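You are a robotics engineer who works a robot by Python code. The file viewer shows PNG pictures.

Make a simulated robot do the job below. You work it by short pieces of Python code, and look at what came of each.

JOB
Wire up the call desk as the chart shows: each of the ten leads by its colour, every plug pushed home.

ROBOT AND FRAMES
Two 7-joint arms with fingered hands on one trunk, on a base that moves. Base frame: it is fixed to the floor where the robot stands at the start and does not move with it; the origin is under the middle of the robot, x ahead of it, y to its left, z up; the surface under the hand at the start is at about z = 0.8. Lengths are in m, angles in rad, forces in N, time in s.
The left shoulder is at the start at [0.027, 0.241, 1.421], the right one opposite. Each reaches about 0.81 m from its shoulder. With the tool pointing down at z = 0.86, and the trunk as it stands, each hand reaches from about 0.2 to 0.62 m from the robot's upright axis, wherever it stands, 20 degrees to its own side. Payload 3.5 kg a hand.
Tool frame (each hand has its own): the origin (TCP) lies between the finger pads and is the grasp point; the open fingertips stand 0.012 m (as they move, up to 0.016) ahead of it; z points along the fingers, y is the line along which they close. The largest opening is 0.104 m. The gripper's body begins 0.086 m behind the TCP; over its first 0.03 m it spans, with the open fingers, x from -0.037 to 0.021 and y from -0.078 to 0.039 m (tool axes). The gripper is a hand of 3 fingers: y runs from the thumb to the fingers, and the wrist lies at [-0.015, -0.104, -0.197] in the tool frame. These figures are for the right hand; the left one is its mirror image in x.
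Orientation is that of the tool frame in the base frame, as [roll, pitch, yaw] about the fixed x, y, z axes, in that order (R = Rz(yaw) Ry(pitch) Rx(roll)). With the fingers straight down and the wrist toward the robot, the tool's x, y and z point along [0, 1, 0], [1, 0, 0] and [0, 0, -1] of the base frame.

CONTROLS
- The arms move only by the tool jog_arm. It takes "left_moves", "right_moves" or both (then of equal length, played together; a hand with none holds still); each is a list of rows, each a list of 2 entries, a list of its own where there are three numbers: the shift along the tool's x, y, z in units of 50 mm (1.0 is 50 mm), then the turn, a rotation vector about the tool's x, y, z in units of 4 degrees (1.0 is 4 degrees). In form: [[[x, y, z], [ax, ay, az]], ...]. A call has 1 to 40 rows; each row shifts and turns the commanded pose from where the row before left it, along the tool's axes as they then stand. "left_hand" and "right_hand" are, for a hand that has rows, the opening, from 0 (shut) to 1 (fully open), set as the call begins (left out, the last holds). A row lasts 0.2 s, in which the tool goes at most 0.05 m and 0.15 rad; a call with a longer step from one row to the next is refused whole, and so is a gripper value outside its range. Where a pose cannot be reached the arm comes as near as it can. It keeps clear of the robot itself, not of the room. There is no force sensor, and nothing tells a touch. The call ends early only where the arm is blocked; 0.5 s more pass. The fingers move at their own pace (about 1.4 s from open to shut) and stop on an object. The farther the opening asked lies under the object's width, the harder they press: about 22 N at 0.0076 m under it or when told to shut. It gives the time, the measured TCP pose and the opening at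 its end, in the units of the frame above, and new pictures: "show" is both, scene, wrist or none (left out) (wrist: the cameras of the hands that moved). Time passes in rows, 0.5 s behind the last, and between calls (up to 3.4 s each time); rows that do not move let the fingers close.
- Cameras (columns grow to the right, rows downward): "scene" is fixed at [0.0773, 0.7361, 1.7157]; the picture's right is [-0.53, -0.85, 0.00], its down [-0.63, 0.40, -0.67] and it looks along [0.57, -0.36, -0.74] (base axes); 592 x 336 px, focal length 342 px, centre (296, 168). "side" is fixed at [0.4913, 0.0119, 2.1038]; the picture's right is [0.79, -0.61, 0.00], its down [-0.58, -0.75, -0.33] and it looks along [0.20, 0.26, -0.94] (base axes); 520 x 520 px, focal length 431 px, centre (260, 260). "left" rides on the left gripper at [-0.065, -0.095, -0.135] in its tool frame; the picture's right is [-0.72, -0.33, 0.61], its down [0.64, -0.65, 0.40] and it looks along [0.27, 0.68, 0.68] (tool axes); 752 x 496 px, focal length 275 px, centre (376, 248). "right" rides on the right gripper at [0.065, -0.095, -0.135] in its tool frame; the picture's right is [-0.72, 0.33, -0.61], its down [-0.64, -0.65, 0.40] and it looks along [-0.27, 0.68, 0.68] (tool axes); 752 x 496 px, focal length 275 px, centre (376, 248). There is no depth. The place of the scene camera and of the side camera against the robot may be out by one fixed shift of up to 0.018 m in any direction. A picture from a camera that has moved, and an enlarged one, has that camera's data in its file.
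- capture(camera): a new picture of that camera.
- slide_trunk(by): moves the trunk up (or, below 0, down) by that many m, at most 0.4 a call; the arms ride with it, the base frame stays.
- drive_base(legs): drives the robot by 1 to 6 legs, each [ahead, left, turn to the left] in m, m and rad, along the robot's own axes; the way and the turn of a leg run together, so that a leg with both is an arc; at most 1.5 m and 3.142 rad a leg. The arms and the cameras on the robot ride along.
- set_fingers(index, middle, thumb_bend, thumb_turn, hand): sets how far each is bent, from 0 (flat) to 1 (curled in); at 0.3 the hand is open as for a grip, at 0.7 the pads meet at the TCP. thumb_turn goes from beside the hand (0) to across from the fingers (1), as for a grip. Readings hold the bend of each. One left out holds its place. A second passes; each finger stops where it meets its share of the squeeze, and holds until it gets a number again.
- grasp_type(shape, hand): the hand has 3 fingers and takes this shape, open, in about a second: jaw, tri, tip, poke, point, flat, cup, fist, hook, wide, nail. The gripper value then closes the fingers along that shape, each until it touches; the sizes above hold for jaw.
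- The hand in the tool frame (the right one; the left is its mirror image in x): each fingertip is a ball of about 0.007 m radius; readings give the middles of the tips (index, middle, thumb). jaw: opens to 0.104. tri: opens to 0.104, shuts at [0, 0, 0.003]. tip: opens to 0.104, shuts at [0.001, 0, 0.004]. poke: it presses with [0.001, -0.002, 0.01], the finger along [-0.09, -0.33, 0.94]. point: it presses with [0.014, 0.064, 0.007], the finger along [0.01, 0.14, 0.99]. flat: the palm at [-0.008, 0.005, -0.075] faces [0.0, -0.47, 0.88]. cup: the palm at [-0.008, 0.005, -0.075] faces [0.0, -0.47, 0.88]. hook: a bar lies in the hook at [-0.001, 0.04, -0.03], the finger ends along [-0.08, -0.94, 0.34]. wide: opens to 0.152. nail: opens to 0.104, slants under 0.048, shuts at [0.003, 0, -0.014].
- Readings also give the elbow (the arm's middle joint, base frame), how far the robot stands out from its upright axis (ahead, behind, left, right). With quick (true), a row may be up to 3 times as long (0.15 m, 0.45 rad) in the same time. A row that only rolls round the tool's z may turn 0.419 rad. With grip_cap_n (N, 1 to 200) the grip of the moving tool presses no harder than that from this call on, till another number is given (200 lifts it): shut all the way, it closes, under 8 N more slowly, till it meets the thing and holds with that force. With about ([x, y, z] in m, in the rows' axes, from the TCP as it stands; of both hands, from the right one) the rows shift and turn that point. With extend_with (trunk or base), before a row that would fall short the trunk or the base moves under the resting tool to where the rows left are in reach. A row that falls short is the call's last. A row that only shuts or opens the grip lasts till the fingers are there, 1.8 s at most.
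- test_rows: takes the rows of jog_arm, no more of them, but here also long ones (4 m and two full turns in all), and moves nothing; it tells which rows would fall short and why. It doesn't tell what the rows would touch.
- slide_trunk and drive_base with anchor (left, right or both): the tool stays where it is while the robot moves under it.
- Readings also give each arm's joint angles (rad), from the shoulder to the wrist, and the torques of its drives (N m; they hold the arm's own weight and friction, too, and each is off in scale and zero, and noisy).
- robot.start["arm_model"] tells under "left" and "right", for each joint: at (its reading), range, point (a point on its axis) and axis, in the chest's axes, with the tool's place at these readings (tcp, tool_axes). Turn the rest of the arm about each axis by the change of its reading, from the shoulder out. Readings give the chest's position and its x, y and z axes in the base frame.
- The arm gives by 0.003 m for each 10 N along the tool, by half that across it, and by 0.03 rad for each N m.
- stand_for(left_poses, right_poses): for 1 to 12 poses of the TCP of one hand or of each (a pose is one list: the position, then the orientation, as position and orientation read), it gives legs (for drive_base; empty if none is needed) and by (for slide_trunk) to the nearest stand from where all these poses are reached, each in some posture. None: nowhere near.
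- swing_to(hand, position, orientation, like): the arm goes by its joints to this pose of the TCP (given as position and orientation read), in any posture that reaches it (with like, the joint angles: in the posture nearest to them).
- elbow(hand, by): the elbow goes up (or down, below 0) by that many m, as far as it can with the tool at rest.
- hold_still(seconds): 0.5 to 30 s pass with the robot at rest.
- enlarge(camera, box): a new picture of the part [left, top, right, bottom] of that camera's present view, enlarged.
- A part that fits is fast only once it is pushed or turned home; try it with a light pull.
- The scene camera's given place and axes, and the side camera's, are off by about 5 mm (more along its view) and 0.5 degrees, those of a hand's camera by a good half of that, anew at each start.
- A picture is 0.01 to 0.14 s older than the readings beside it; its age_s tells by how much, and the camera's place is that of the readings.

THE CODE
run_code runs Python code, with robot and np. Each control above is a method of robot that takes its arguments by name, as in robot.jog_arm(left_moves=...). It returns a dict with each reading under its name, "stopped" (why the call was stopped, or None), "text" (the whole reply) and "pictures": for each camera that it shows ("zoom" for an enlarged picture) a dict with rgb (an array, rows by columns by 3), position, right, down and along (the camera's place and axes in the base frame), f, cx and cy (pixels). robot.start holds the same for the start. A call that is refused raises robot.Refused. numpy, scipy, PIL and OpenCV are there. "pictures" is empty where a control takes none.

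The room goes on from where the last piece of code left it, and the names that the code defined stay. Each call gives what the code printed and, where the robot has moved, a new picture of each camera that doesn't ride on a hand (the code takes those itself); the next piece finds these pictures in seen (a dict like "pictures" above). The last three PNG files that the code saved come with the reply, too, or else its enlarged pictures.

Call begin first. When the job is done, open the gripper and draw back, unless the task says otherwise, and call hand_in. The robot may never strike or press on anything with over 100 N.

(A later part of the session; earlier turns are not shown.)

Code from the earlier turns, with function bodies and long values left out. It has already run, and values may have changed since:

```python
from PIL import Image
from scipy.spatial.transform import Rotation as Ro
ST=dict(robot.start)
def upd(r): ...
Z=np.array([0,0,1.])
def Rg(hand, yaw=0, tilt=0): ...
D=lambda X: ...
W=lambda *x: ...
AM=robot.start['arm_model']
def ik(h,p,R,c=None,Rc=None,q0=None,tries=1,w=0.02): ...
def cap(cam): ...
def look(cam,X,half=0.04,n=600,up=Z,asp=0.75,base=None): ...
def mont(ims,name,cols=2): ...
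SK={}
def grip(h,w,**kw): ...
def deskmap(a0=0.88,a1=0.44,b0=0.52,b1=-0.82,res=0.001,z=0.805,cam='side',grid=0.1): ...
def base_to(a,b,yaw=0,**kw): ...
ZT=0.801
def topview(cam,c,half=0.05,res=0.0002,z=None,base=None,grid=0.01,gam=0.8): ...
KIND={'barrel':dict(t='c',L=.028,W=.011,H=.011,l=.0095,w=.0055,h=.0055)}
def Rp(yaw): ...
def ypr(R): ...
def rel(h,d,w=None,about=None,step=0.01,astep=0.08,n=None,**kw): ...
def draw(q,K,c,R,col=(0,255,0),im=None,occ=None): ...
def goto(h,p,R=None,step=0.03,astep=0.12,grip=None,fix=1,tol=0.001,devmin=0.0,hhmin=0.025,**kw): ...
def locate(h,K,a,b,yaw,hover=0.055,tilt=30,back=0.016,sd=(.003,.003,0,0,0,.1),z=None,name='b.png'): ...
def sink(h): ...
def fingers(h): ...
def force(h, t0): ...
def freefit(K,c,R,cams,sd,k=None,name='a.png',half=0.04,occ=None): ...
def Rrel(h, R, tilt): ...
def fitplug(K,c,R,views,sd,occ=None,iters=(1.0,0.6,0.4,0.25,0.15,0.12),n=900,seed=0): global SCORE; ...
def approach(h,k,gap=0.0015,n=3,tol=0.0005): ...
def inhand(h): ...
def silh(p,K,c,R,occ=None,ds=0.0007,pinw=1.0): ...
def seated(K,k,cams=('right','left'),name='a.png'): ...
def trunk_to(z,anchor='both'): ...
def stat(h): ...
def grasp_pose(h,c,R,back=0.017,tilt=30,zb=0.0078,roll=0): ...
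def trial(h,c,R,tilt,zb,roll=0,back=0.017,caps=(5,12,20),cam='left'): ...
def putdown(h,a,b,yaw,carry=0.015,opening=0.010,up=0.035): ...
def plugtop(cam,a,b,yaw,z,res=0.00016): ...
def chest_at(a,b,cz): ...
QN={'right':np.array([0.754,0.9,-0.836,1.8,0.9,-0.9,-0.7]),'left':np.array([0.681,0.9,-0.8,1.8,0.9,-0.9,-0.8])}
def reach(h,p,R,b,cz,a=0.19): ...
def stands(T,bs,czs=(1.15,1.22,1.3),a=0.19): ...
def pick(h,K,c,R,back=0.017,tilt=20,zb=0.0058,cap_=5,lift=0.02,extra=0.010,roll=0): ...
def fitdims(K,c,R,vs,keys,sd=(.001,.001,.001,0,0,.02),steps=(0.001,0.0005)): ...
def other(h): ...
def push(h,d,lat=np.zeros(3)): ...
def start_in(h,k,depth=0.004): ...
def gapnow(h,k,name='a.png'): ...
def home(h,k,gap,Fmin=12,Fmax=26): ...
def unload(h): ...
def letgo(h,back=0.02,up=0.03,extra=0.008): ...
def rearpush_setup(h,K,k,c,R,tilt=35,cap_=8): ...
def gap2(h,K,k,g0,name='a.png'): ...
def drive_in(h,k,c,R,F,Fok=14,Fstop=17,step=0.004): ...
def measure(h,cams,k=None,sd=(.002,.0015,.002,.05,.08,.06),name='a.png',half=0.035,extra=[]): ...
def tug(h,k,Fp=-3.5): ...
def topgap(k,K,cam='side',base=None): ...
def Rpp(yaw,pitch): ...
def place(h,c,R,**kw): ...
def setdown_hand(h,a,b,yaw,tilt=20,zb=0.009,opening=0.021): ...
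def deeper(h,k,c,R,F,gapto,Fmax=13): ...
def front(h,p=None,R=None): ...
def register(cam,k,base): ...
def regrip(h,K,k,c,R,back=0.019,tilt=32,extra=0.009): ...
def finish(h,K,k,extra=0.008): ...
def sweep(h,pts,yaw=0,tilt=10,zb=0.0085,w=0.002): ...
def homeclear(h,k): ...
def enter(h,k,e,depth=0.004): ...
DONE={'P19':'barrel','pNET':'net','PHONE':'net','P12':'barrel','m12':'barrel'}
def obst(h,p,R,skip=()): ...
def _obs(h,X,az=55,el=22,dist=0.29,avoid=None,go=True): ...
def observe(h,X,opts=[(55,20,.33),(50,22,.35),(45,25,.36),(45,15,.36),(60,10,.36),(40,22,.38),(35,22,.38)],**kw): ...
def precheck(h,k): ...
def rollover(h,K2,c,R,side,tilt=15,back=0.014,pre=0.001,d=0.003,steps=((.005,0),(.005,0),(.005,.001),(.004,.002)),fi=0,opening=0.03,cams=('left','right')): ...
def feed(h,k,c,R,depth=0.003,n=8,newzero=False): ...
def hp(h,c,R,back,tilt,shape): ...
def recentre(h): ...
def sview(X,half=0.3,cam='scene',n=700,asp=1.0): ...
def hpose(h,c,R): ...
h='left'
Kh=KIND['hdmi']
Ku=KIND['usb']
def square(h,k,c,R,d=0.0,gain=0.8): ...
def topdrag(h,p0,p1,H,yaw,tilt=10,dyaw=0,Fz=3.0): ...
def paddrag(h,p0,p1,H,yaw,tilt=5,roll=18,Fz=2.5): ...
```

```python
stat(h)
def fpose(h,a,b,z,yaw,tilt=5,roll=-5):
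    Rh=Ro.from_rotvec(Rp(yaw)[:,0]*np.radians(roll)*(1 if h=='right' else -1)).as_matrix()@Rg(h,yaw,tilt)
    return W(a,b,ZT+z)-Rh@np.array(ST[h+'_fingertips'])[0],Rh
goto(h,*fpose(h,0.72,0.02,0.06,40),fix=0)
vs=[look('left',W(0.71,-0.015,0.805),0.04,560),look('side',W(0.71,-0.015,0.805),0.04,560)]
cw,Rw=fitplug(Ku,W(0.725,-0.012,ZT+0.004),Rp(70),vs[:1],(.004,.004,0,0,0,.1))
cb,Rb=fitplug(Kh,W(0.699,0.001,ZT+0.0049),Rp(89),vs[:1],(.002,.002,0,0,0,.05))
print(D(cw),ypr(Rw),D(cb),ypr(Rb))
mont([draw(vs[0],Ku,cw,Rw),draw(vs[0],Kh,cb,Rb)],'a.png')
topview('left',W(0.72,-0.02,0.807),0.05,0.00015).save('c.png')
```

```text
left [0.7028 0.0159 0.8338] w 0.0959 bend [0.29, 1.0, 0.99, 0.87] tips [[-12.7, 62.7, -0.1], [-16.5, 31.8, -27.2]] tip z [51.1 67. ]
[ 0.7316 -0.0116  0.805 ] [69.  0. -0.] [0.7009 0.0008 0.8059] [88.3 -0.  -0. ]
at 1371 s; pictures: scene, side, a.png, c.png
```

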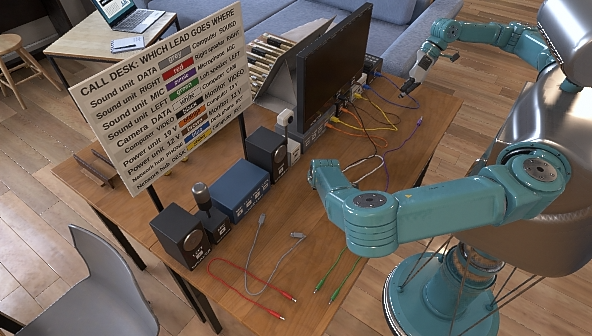

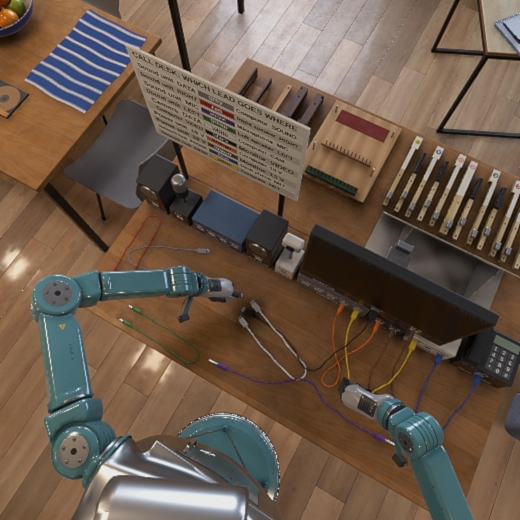

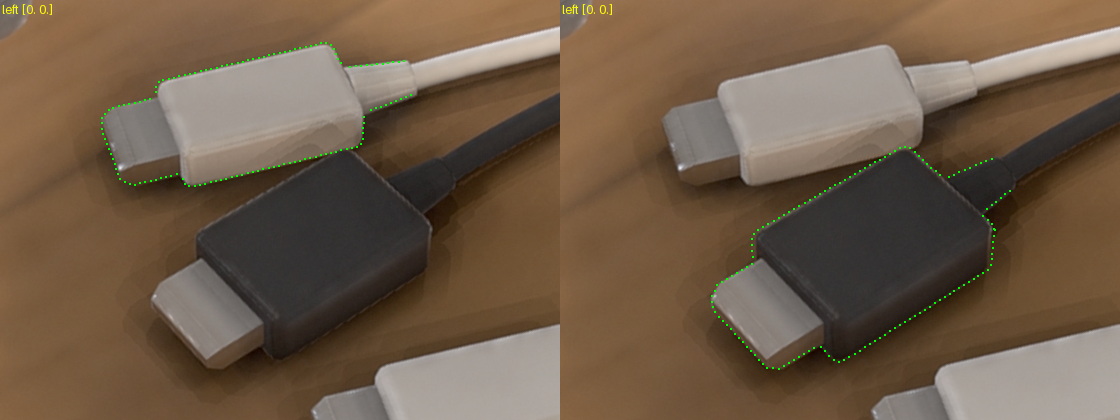

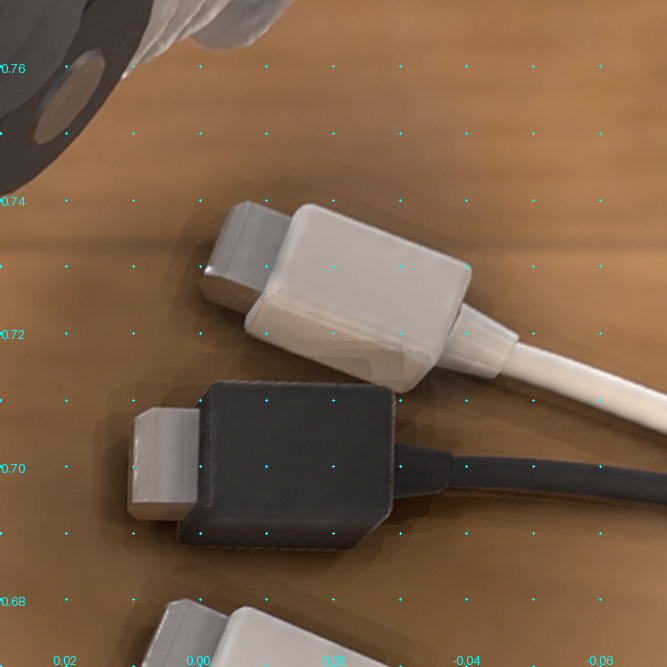

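```python
def fsweep(h,pts,yaw,zb=0.0088,**kw):
    goto(h,*fpose(h,*pts[0],0.035,yaw,**kw),fix=0);goto(h,*fpose(h,*pts[0],0.02,yaw,**kw),fix=1);T0=np.array(ST[h+'_joint torques'])
    goto(h,*fpose(h,*pts[0],zb,yaw,**kw),step=0.005,fix=0);print(force(h,T0))
    for p in pts[1:]: goto(h,*fpose(h,*p,zb,yaw,**kw),step=0.004,fix=0);print(force(h,T0))
    rel(h,Z*0.05,step=0.012)
fsweep(h,[(0.7205,0.002),(0.7215,-0.010),(0.730,-0.024),(0.752,-0.029)],40)
topview('left',W(0.73,-0.02,0.807),0.06,0.00017).save('c.png')
```

```text
[-0.6 -0.   0.5]
[ 0.5 -0.3 -0.9]
[ 0.4 -0.4  0.2]
[ 1.6 -0.4 -0.3]
at 1380 s; pictures: scene, side, c.png
```

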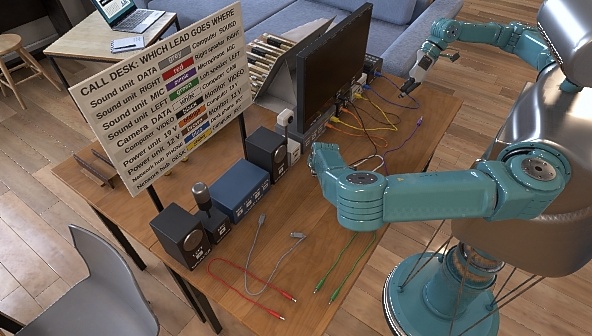

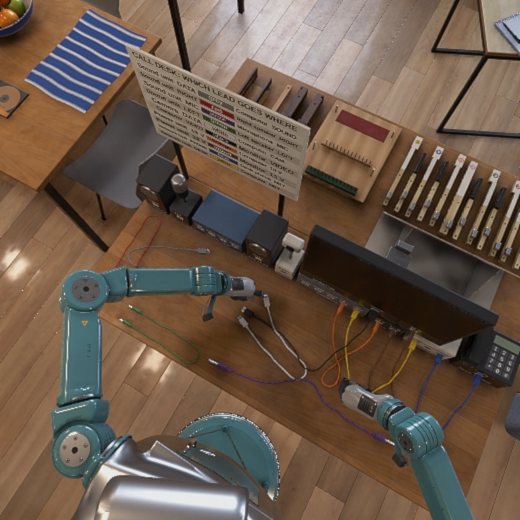

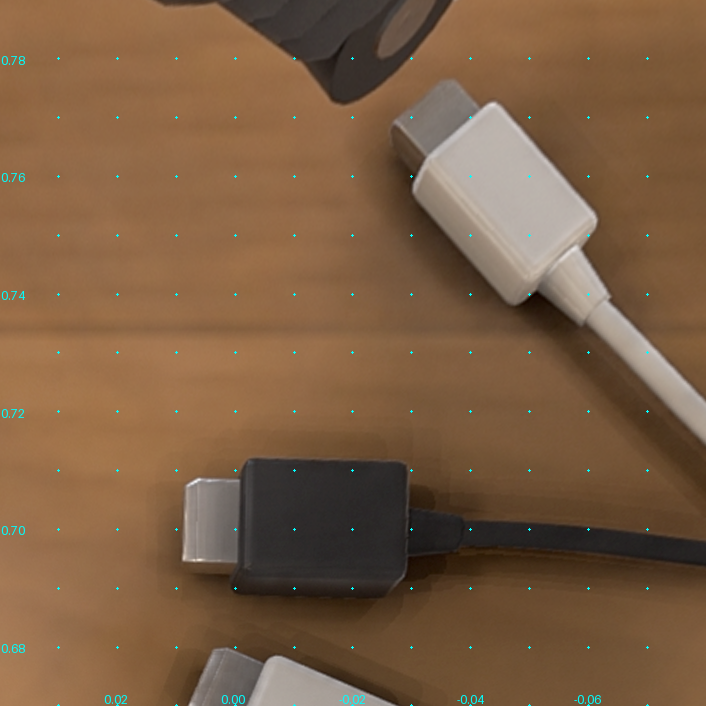

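```python
fsweep(h,[(0.681,-0.030),(0.665,-0.020),(0.635,-0.008)],40)
goto(h,W(0.72,-0.02,0.92),Rg('left',40,24),fix=0)
upd(robot.grasp_type(shape='nail',hand='left'));upd(robot.hold_still(seconds=1))
c,R,im=locate(h,Ku,0.766,-0.037,40,tilt=24,back=0.02)
topview('left',W(0.70,-0.03,0.807),0.10,0.0003).save('c.png')
```

```text
[ 0.6 -0.2 -1.5]
[-0.3 -0.7 -0.7]
[-2.2  0.1 -0.6]
located [ 0.7655 -0.0358  0.805 ] [41.3  0.  -0. ] shift [-0.5  1.2 -0. ]
at 1392 s; pictures: scene, side, b.png, c.png
```

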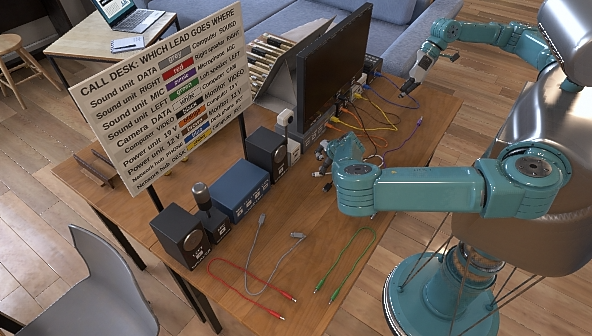

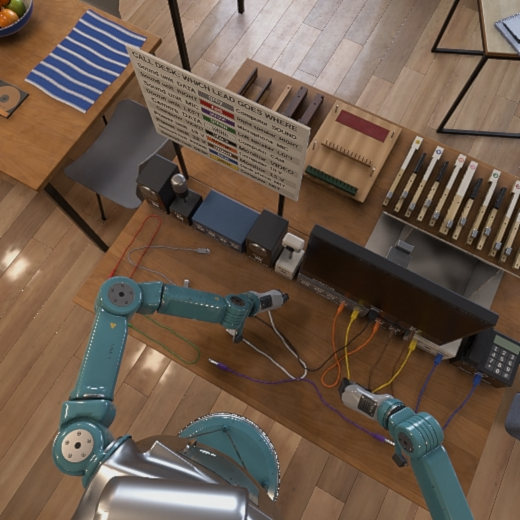

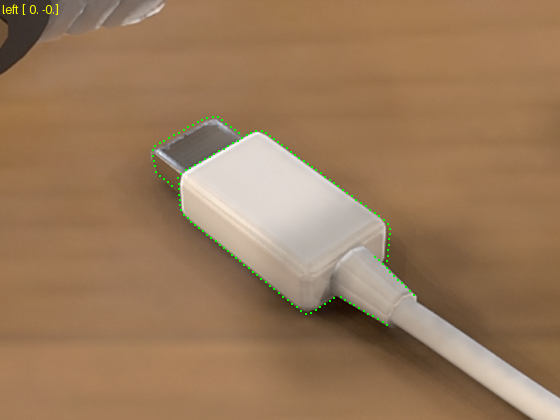

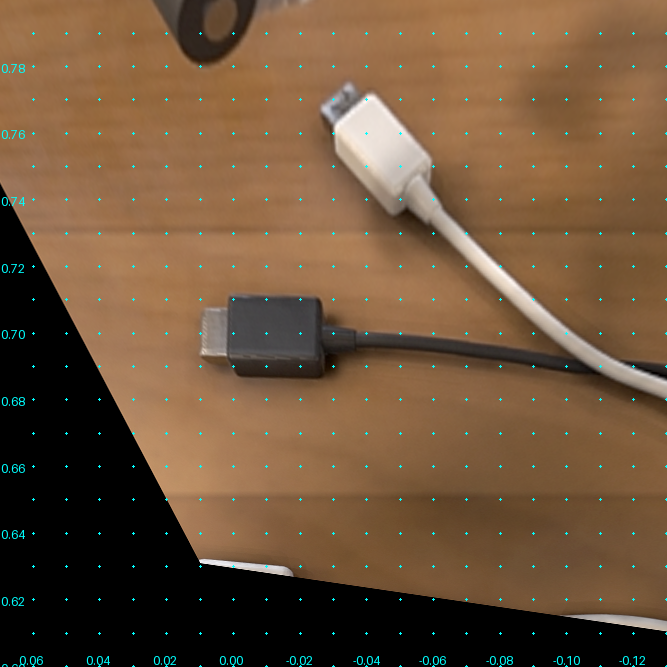

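```python
pick(h,Ku,c,R,back=0.019,tilt=24,zb=0.0058,cap_=5,lift=0.015,extra=0.009)
grip(h,0,grip_cap_n=12)
goto('right',W(0.70,-0.30,0.95),Rg('right',20,35),fix=0)
c,R,vs=measure(h,[h,'right'],None)
```

```text
down F [-0.7 -0.7 -4.7]
left [ 0.7578 -0.0439  0.7954] w 0.0265 bend [0.72, 0.93, 0.5, 1.0] tips [[-2.0, 18.5, -15.1], [-2.1, -21.5, -16.5]] tip z [7.4 8.6]
left [ 0.7578 -0.044   0.8086] w 0.0125 bend [0.74, 0.97, 0.5, 1.0] tips [[-2.9, 13.5, -13.9], [-3.0, -14.9, -15.4]] tip z [19.  20.5]
  plug [ 0.7663 -0.0343  0.8169] ypr [43.4 -0.4  0.9] grip (array([-21.7,   0.4,   3.3]), np.float64(27.5))
at 1400 s; pictures: scene, side, a.png
```

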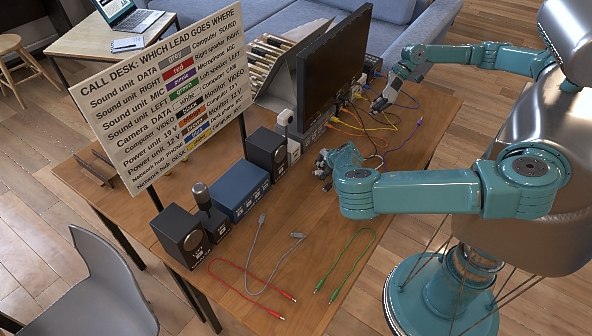

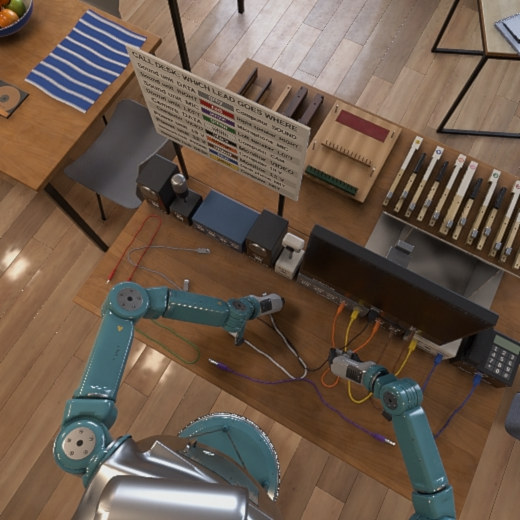

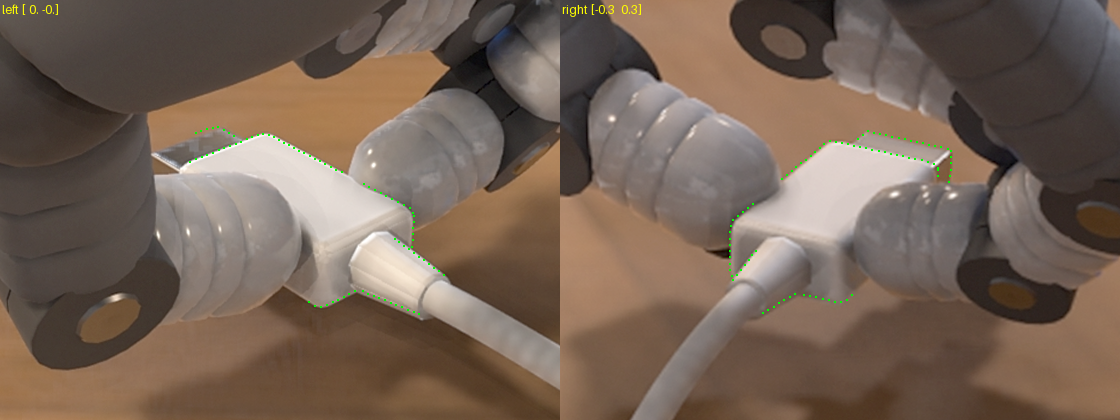

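```python
goto('right',W(0.64,-0.40,1.0),Rg('right',10,25),fix=0)
place(h,W(0.75,-0.01,0.85),Rp(55),step=0.012,fix=0)
place(h,W(0.68,0.03,0.85),Rp(85),step=0.012,fix=0)
place(h,W(0.665,0.075,0.835),Rp(80),step=0.01,fix=0);print(inhand(h))
putdown(h,0.665,0.075,80,carry=0.012,opening=0.010,up=0.05)
goto(h,W(0.66,0.16,0.96),Rg('left',30,22),fix=0)
upd(robot.grasp_type(shape='tip',hand='left'));grip('left',0.03,grip_cap_n=6)
deskmap(0.82,0.48,0.12,-0.36,res=0.0004,grid=0.05).save('c.png')
```

```text
True
at 1416 s; pictures: scene, side, c.png
```

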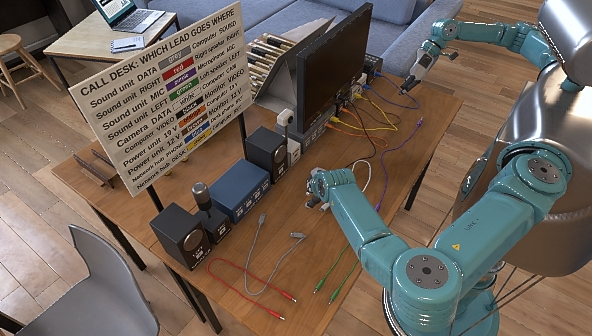

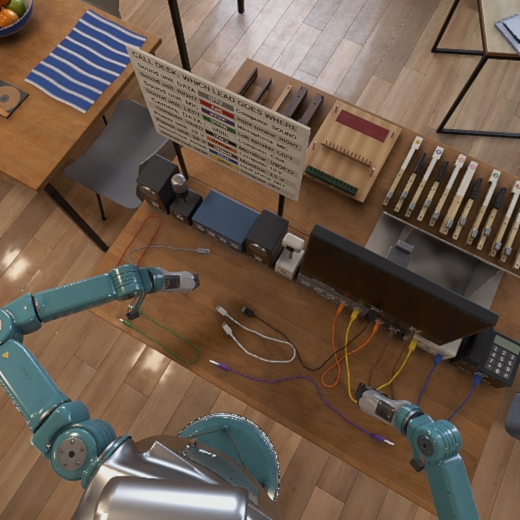

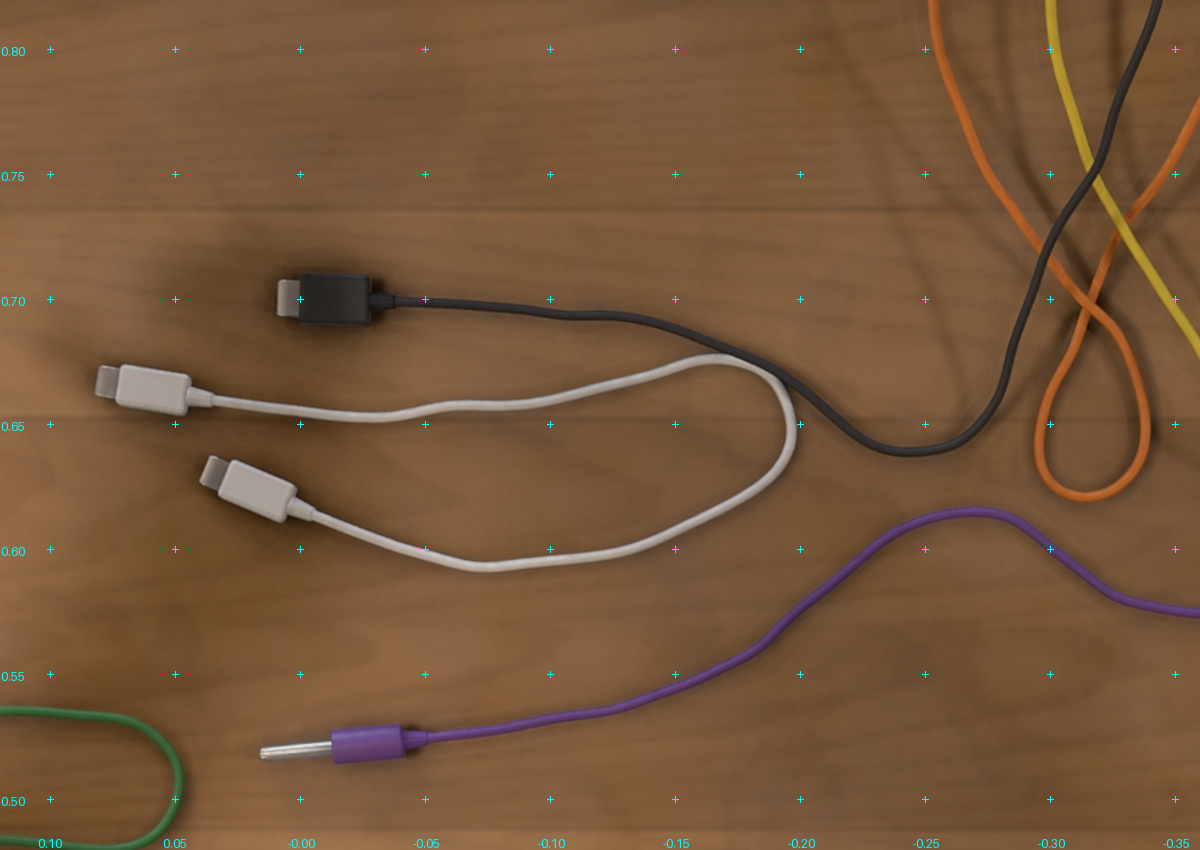

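```python
k='VIDEO'
goto(h,W(0.69,0.02,0.92),Rg('left',75,22),fix=0)
c,R,im=locate(h,Kh,0.700,0.0,89,tilt=22,back=0.018)
pick(h,Kh,c,R,back=0.018,tilt=22,zb=0.0064,cap_=6,lift=0.015,extra=0.009,roll=3)
grip(h,0,grip_cap_n=12)
place(h,W(0.73,-0.02,0.86),Rp(70),step=0.012,fix=0);print(inhand(h))
place(h,W(0.77,-0.08,0.87),Rp(40),step=0.012,fix=0)
base_to(0.19,-0.29);print(inhand(h))
place(h,W(0.80,-0.21,0.855),Rp(0),step=0.012,fix=0)
trunk_to(1.17)
precheck(h,k)
observe('right',SK[k])
c,R,vs=measure(h,[h,'right'],None,sd=(.002,.002,.002,.06,.12,.12))
```

```text
located [0.7    0.0004 0.8059] [88.3 -0.   0. ] shift [-0.   0.4 -0. ]
down F [-0.5  0.1 -4.2]
left [ 0.7004 -0.0221  0.8132] w 0.0287 bend [0.58, 0.93, 0.58, 1.0] tips [[-0.6, 22.2, 4.9], [1.8, -23.1, 3.4]] tip z [8.8 8.3]
left [ 0.6997 -0.0207  0.8272] w 0.01 bend [0.64, 0.97, 0.65, 1.0] tips [[-1.3, 13.1, 5.5], [2.5, -17.8, 2.8]] tip z [21.4 23.5]
True
base at [ 0.1964 -0.2924] -1.7
True
chest [ 0.2482 -0.2914  1.1708]
elbow 1.06 err 0.002 margin 0.80 front 14.0 hands 0.290 obst 0.039
  plug [ 0.7984 -0.2076  0.8561] ypr [-0.8 -0.3  1.2] grip (array([-20.7,  -0.1,   3.1]), np.float64(29.7))
at 1436 s; pictures: scene, side, b.png, a.png
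```

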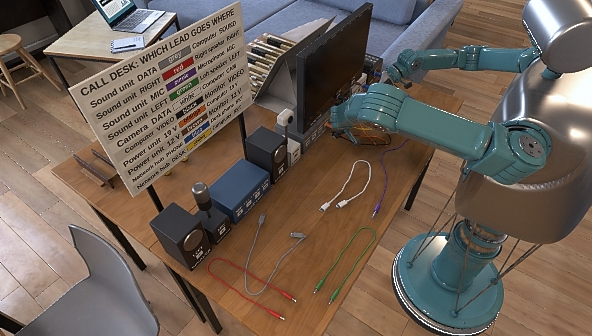

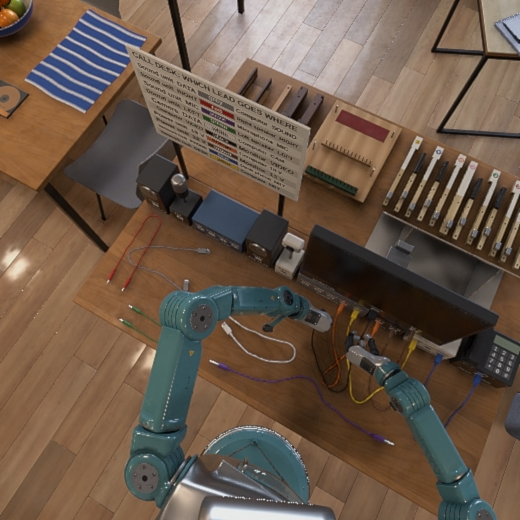

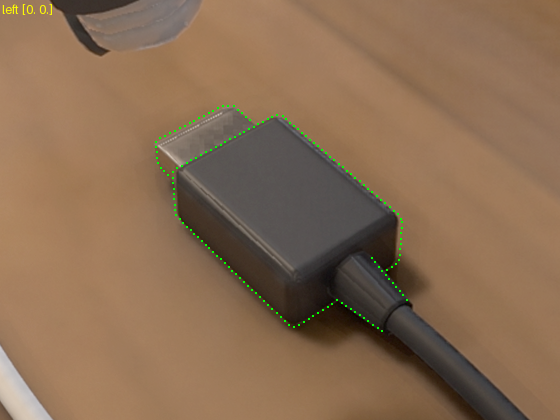

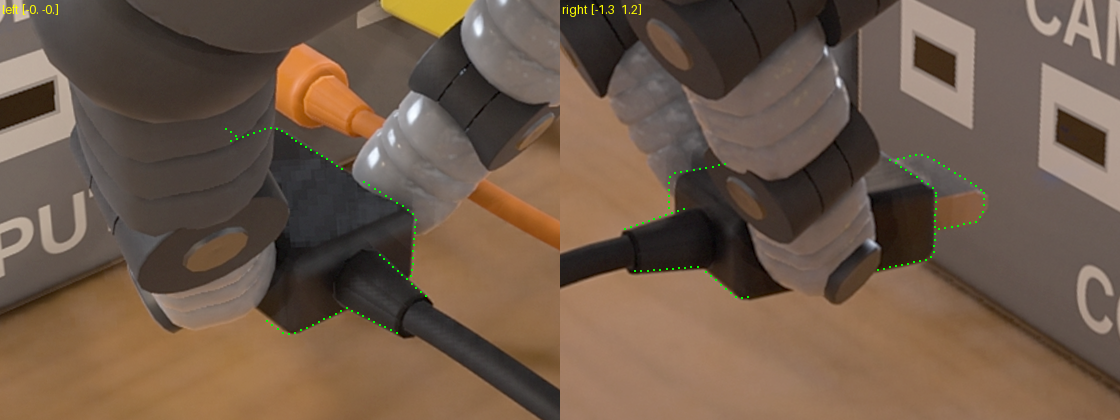

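```python
grip(h,0,grip_cap_n=16)
c,R,e=approach(h,k,gap=0.0015)
c,R,F,ok=feed(h,k,c,R,depth=0.0035,newzero=True);print(ok)
if ok:
    if abs(ypr(R)[:2]).max()>2: c,R,F=square(h,k,c,R,0.001)
    grip(h,0,grip_cap_n=20)
    c,R,F=drive_in(h,k,c,R,F,Fok=15,Fstop=19,step=.003)
```

```text
tip [-5.3 -0.5  0.1] gap 14.3 ypr [-1.3 -0.7  0. ] grip [-21.3   0.3   3.3] reg 0.37 0.44
  tip [-1.7  0.3 -0.9] gap 10.7 ypr [0.3 0.3 0.5] grip [-21.1   1.5   2.8] reg 0.36 0.38
  tip [-0.6 -0.5  1.1] gap 9.6 ypr [0.  0.6 0.8] grip [-21.8  -0.6   2.3] reg 0.37 0.38
  tip [-1.6  0.6 -1. ] gap 10.6 ypr [ 0.5 -0.8  0.6] grip [-21.6  -0.1   3. ] reg 0.35 0.41
 pushed 2.5 F [ 0.6 -0.9  1. ] w 0.0096
  tip [ 0.9 -0.6 -0.1] gap 8.1 ypr [ 0.7 -0.7  0.3] grip [-20.6   0.3   1.8] reg 0.37 0.37
 pushed 2.5 F [0.7 0.4 0.8] w 0.0096
  tip [ 1.2 -0.7 -0. ] gap 7.8 ypr [-0.   0.4  0.1] grip [-21.1  -0.4   1.4] reg 0.35 0.37
 pushed 2.3 F [ 3.7  0.1 -0.6] w 0.0102
  tip [ 3.1  0.5 -0.1] gap 5.9 ypr [ 1.  -1.6 -1.8] grip [-20.6   0.2   3.7] reg 0.33 0.37
True
 pushed 3.0 F [ 6.3 -0.9 -0.2] w 0.0099
  tip [ 3.7  0.1 -0.1] gap 5.3 ypr [ 0.3  0.5 -0.8] grip [-19.4  -0.7   3.7] reg 0.36 0.35
 pushed 3.0 F [11.2 -2.1 -2.4] w 0.0093
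  tip [ 4.3  0.2 -0.1] gap 4.7 ypr [ 0.4 -0.  -0.8] grip [-19.6  -0.2   4. ] reg 0.36 0.35
 pushed 3.0 F [15.2 -2.7 -2.9] w 0.0098
  tip [ 4.9 -0.4 -0.3] gap 4.1 ypr [ 0.7 -1.2 -1. ] grip [-18.   -0.4   3.4] reg 0.38 0.37
 pushed 3.0 F [14.3 -2.  -2.2] w 0.0098
  tip [ 9.3  0.1 -0.5] gap -0.3 ypr [ 1.  -2.  -1.3] grip [-18.8   0.    2.5] reg 0.42 0.38
 pushed 3.0 F [18.8 -1.3 -2.7] w 0.0099
  tip [ 9.9 -0.1 -0.5] gap -0.9 ypr [-0.1 -0.8 -1.5] grip [-18.6   0.2   2.3] reg 0.42 0.34
at 1449 s; pictures: scene, side, b.png, a.png
```

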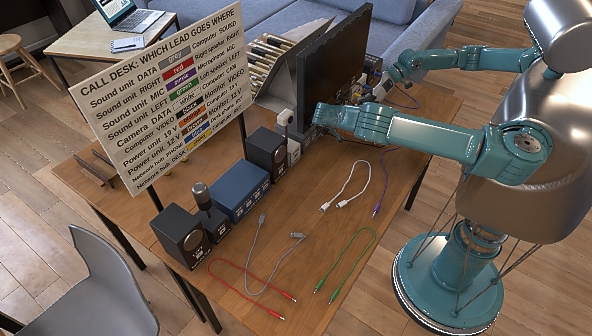

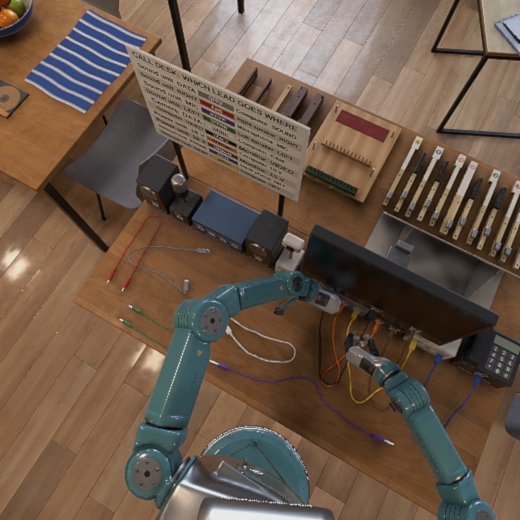

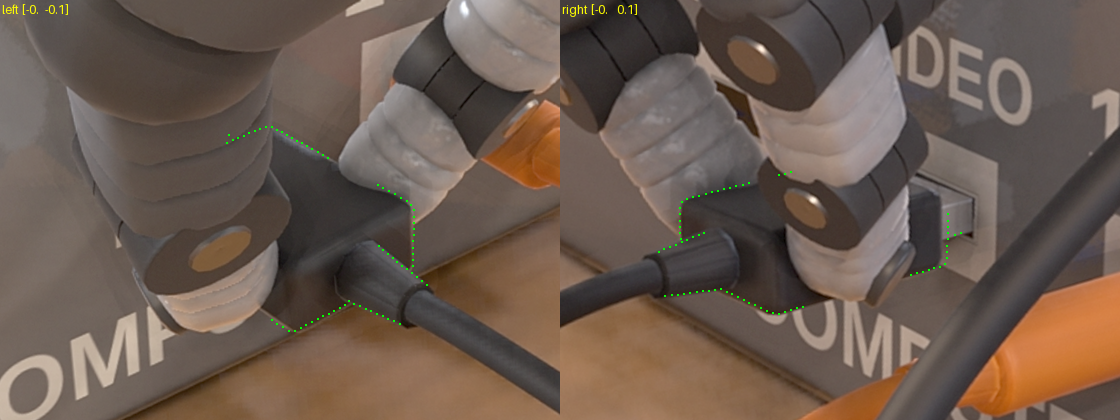

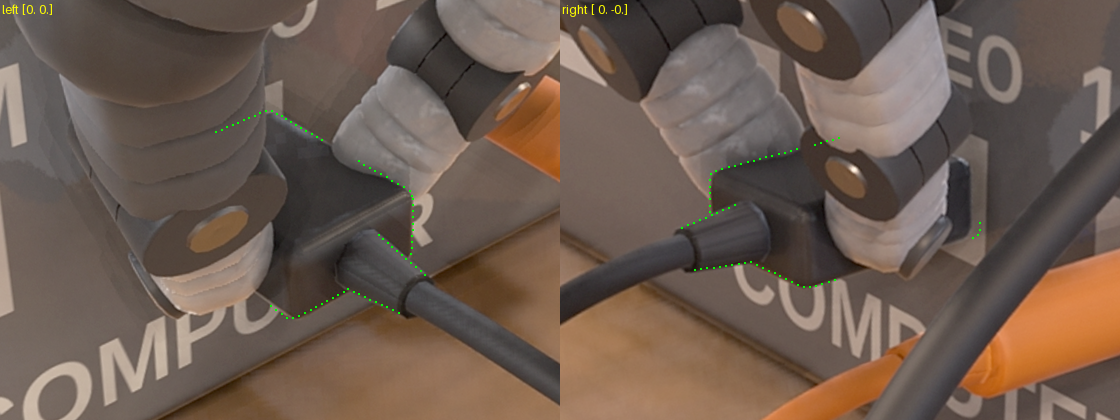

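```python
letgo(h,back=0.035,up=0.045,extra=0.007);c,R=seated(Kh,k);DONE['VIDEO']='hdmi'
goto(h,W(0.70,-0.10,0.96),Rg('left',20,20),fix=0)
goto('right',W(0.68,-0.45,1.0),Rg('right',10,25),fix=0)
base=cap('side');mont([topgap(x,KIND[DONE[x]],base=base) for x in('VIDEO','c19','NET','mVIDEO')],'c.png',4)
base_to(0.19,-0.2);trunk_to(1.22)
goto(h,W(0.67,0.06,0.92),Rg('left',70,18),fix=0)
c,R,im=locate(h,Ku,0.666,0.073,81,tilt=17,back=0.02)
```

```text
plug [ 0.8554 -0.2105  0.841 ] [-0.3 -0.3 -0. ] tip-socket [ 2.19 -0.19 -0.03] shoulder [ 0.09 -0.18 -0.01]
base at [ 0.1832 -0.1963] -0.1
chest [ 0.2275 -0.1973  1.2179]
Traceback (most recent call last):
  File "code164", line 6, in <module>
    goto(h,W(0.67,0.06,0.92),Rg('left',70,18),fix=0)
    ~~~~^^^^^^^^^^^^^^^^^^^^^^^^^^^^^^^^^^^^^^^^^^^^
  File "code29", line 29, in goto
    if not t.startswith('every row is in reach'): raise Abort(t[:500])
                                                  ^^^^^^^^^^^^^^^^^^^^
Abort: left hand would fall short: row 8 (row 8: joint 5, 7 at its end (1 is at the shoulder); short by 0.006 m and 0.07 rad; another posture of the arm reaches the last pose; with extend_with the robot looks for a place from which the rows are in reach)
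left fingertips at the last pose, as now bent (base frame): [[0.615, 0.317, 0.916], [0.59, 0.309, 0.967], [0.573, 0.315, 0.917]]
at 1460 s; pictures: scene, side, a.png, c.png
```

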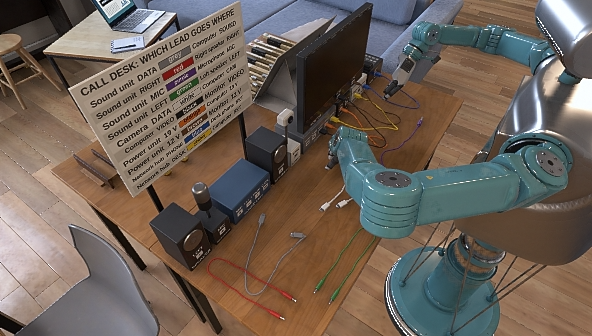

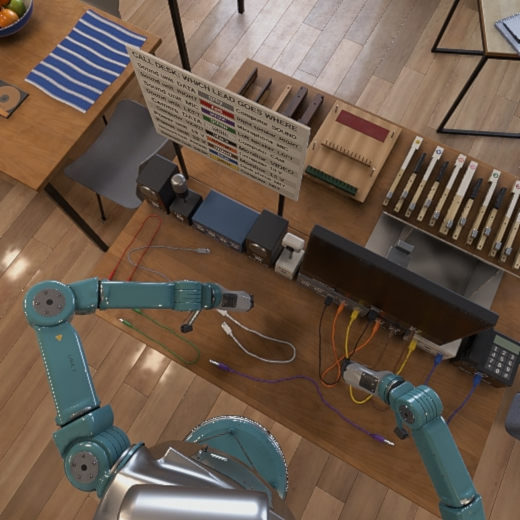

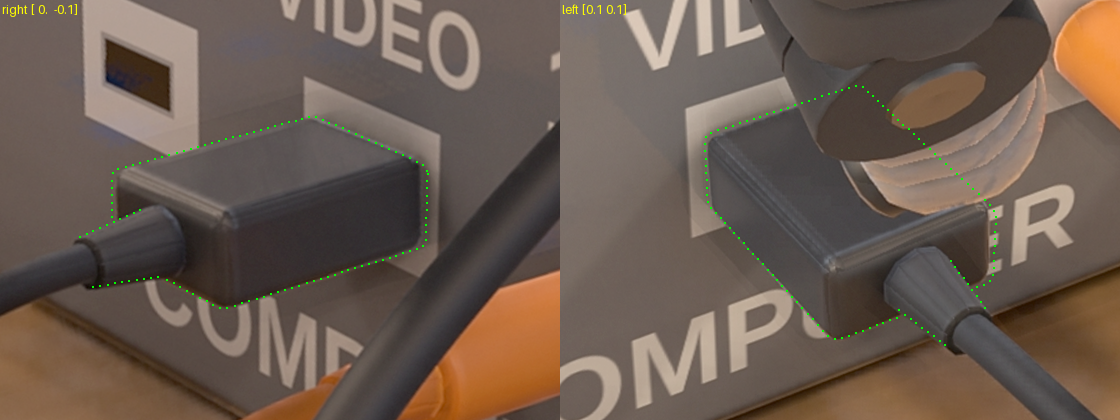

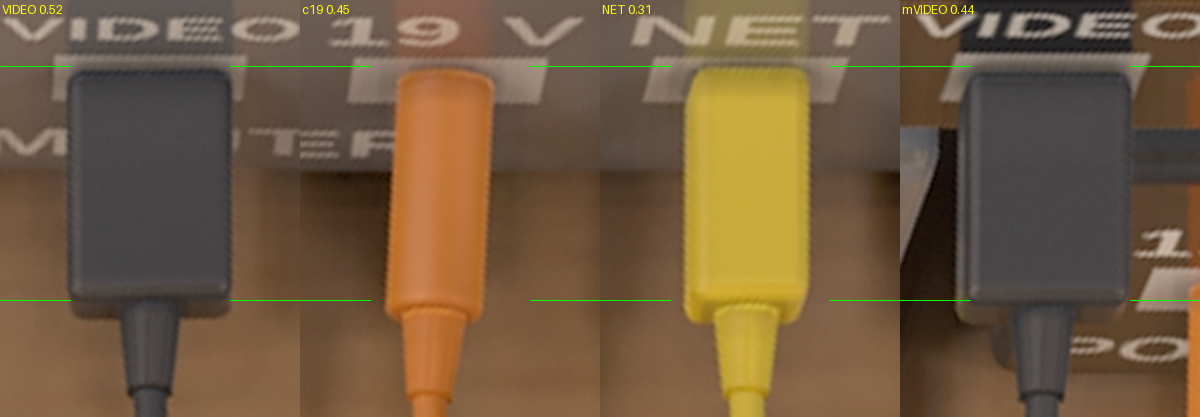

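```python
print(np.round(ST['left_joint angles'],2),np.round(QN['left'],2));print(np.round(AM['left']['range'],2).tolist());print(D(ST['left_elbow']))
p,Rh=grasp_pose(h,W(0.666,0.073,0.805),Rp(81),0.02,17)
for dz in(0,0.055,0.1):
    print(ik(h,p+Z*dz,Rh,q0=QN['left']))
```

```text
[ 1.99  0.98 -2.19  2.   -1.86  0.47  3.01] [ 0.68  0.9  -0.8   1.8   0.9  -0.9  -0.8 ]
[[-1.15, 2.97], [-0.4, 2.57], [-2.57, 2.57], [0.03, 2.51], [-2.86, 2.86], [-2.01, 2.01], [-3.0, 3.0]]
[0.4328 0.283  1.257 ]
(array([ 0.5885,  0.7723, -0.9352,  1.9624,  0.1741, -1.3229,  0.7463]), np.float64(0.00017308351560769034), np.float64(0.550880622129837))
(array([ 0.656 ,  0.8019, -0.8783,  2.0851,  0.2774, -1.4638,  0.7065]), np.float64(0.0003060814793690752), np.float64(0.42819482084405003))
(array([ 1.2326,  0.9626, -1.443 ,  2.1603,  0.5174, -1.4176,  1.0168]), np.float64(0.00013066366236575983), np.float64(0.3529884058132793))
at 1460 s; pictures: none, as the robot has not moved
```

```python
def renorm(h,p,R):
    q,e,m=ik(h,p,R,q0=QN[h]);print(np.round(q,2),e,m)
    r=upd(robot.swing_to(hand=h,position=[float(x) for x in p],orientation=[float(x) for x in Ro.from_matrix(R).as_euler('xyz')],like=[float(x) for x in q]))
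    print(r.get('stopped'),np.round(ST[h+'_joint angles'],2));stat(h)
trunk_to(1.34,anchor='right')
stat(h)
goto(h,W(0.58,0.06,1.12),None,fix=0)
renorm(h,W(0.58,0.10,1.08),Rg('left',20,25))
```

```text
chest [ 0.2018 -0.1962  1.3417]
left [0.6887 0.0076 1.0784] w 0.0284 bend [0.59, 0.93, 0.59, 1.0] tips [[-0.1, 21.2, 3.4], [0.1, -21.7, 3.2]] tip z [274.2 274.4]
[ 0.44  1.49 -0.65  2.27  1.29 -0.67 -0.58] 0.0001760023024841608 0.24147895649570783
None [ 0.4   1.48 -0.63  2.26  1.27 -0.66 -0.58]
left [0.58   0.0985 1.08  ] w 0.0284 bend [0.59, 0.93, 0.59, 1.0] tips [[-0.1, 21.2, 3.4], [0.1, -21.7, 3.2]] tip z [275.9 276.1]
at 1468 s; pictures: scene, side
```

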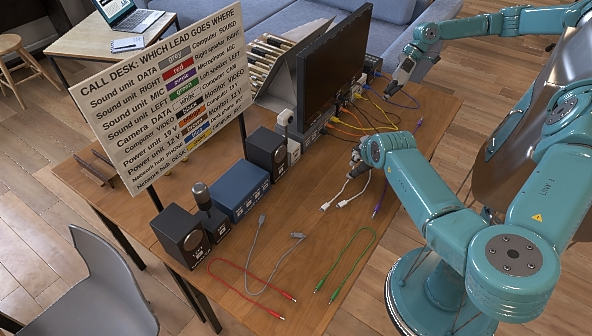

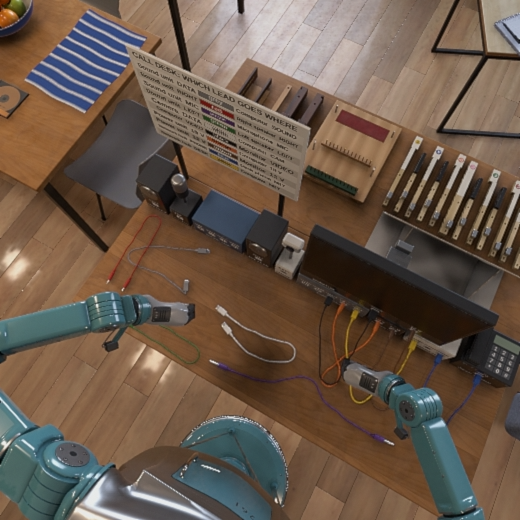

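```python
goto(h,W(0.66,0.07,0.95),Rg('left',60,18),fix=0)
trunk_to(1.23)
c,R,im=locate(h,Ku,0.666,0.073,81,tilt=17,back=0.02)
pick(h,Ku,c,R,back=0.019,tilt=17,zb=0.0058,cap_=5,lift=0.012,extra=0.008,roll=2)
grip(h,0,grip_cap_n=8)
c,R,vs=measure(h,[h,'scene'],None)
```

```text
chest [ 0.2237 -0.196   1.2342]
located [0.6662 0.0731 0.805 ] [80.4 -0.  -0. ] shift [ 0.2  0.1 -0. ]
down F [ 4.2 -0.3 -7.7]
left [0.6637 0.051  0.8135] w 0.0253 bend [0.6, 0.93, 0.6, 1.0] tips [[-0.1, 19.3, 4.1], [1.2, -19.6, 2.3]] tip z [ 9.2 10. ]
left [0.662  0.0533 0.821 ] w 0.0069 bend [0.65, 0.97, 0.66, 1.0] tips [[-1.7, 11.1, 5.0], [1.2, -15.8, 3.9]] tip z [15.1 16.1]
  plug [0.664  0.0753 0.8145] ypr [81.8  1.   2. ] grip (array([-21.4,   1.3,   2.9]), np.float64(27.3))
at 1481 s; pictures: scene, side, b.png, a.png
```

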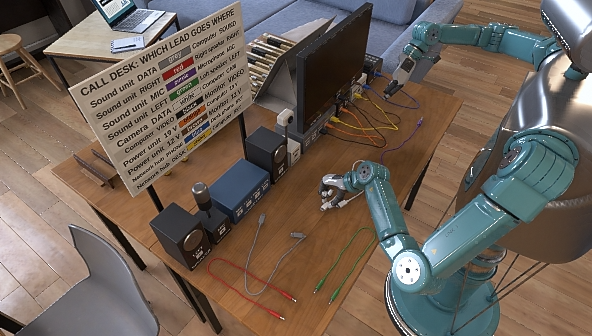

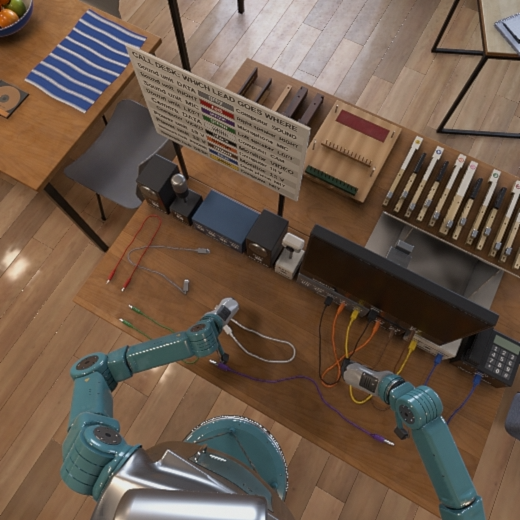

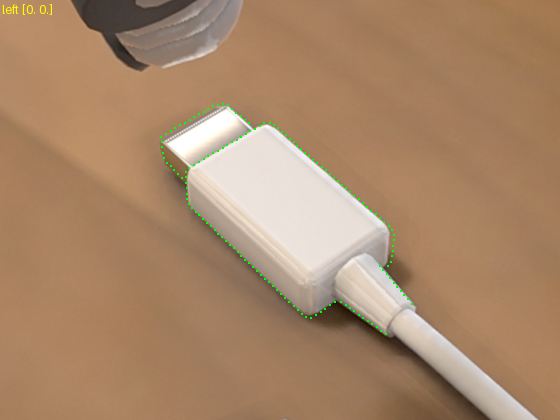

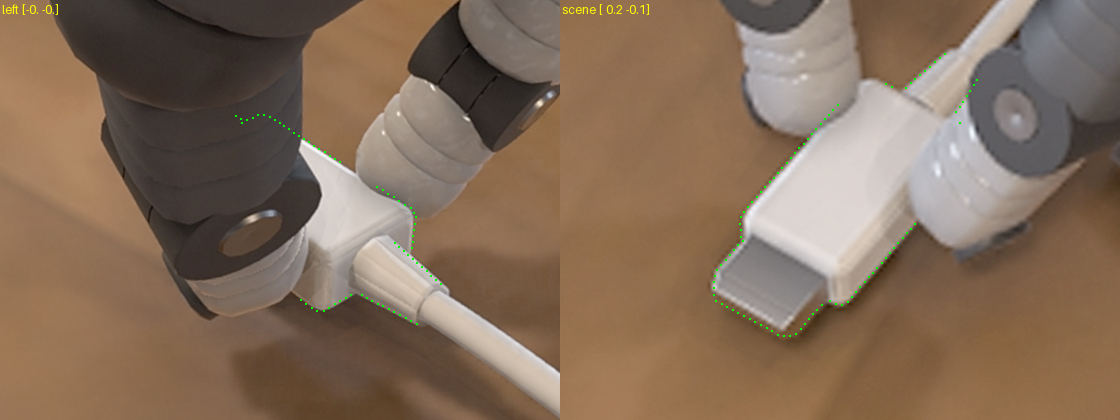

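```python
k='CAM';grip(h,0,grip_cap_n=10)
place(h,W(0.70,0.05,0.86),Rp(65),step=0.012,fix=0);print(inhand(h))
place(h,W(0.76,-0.03,0.87),Rp(40),step=0.012,fix=0);print(inhand(h))
base_to(0.19,-0.26);print(inhand(h))
place(h,W(0.80,-0.165,0.855),Rp(0),step=0.012,fix=0)
trunk_to(1.19)
precheck(h,k);print(np.round(ST['left_joint angles'],2))
observe('right',SK[k])
c,R,vs=measure(h,[h,'right'],None,sd=(.002,.002,.002,.06,.12,.12))
```

```text
True
True
base at [ 0.1902 -0.2615] -0.1
True
chest [ 0.2424 -0.2599  1.1912]
elbow 0.67 err 0.000 margin 0.61 front 7.0 hands 0.220 obst 0.039
[ 1.07  0.47 -0.93  1.3   1.43 -1.08 -1.17]
  plug [ 0.8013 -0.1623  0.8551] ypr [ 6.5 -8.8  1.2] grip (array([-24.4,   1.1,  -1.2]), np.float64(8.0))
at 1492 s; pictures: scene, side, a.png
```

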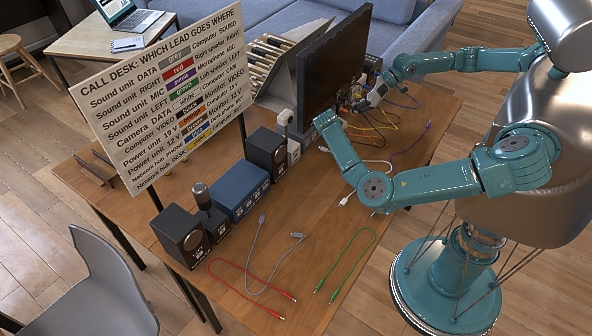

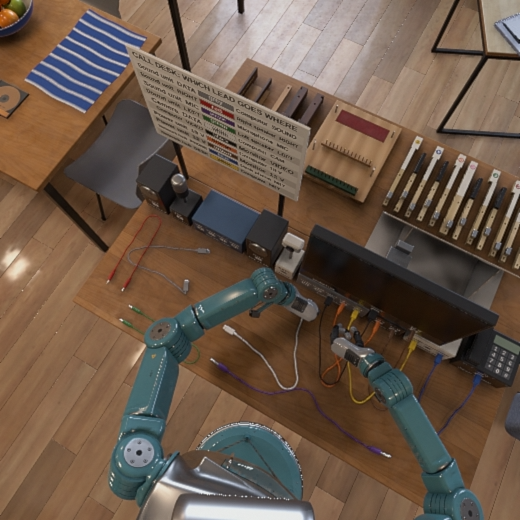

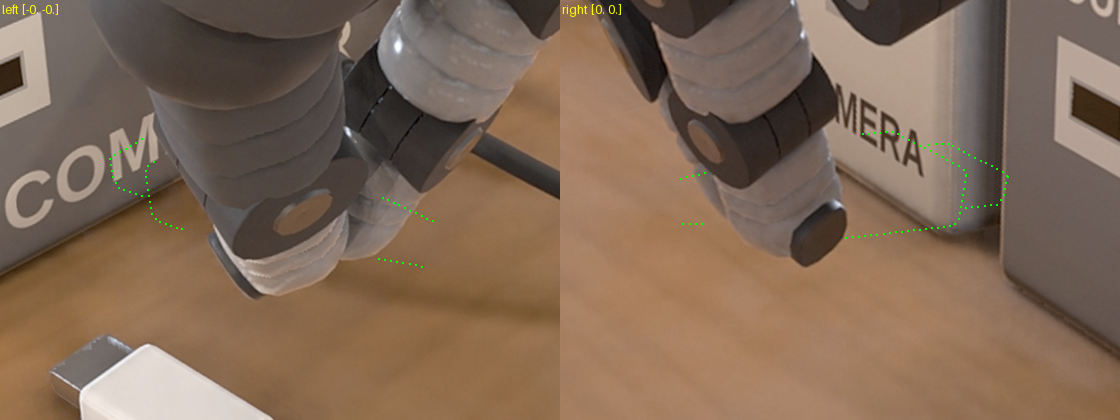

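```python
goto('right',W(0.68,-0.42,1.0),Rg('right',10,25),fix=0)
goto(h,W(0.75,-0.15,0.91),Rg('left',0,24),fix=0)
upd(robot.grasp_type(shape='nail',hand='left'));grip(h,0.03,grip_cap_n=5)
topview('left',W(0.77,-0.16,0.806),0.06,0.00017).save('c.png')
deskmap(0.86,0.46,0.12,-0.36,res=0.0006,grid=0.05).save('b.png')
```

```text
at 1498 s; pictures: scene, side, c.png, b.png
```

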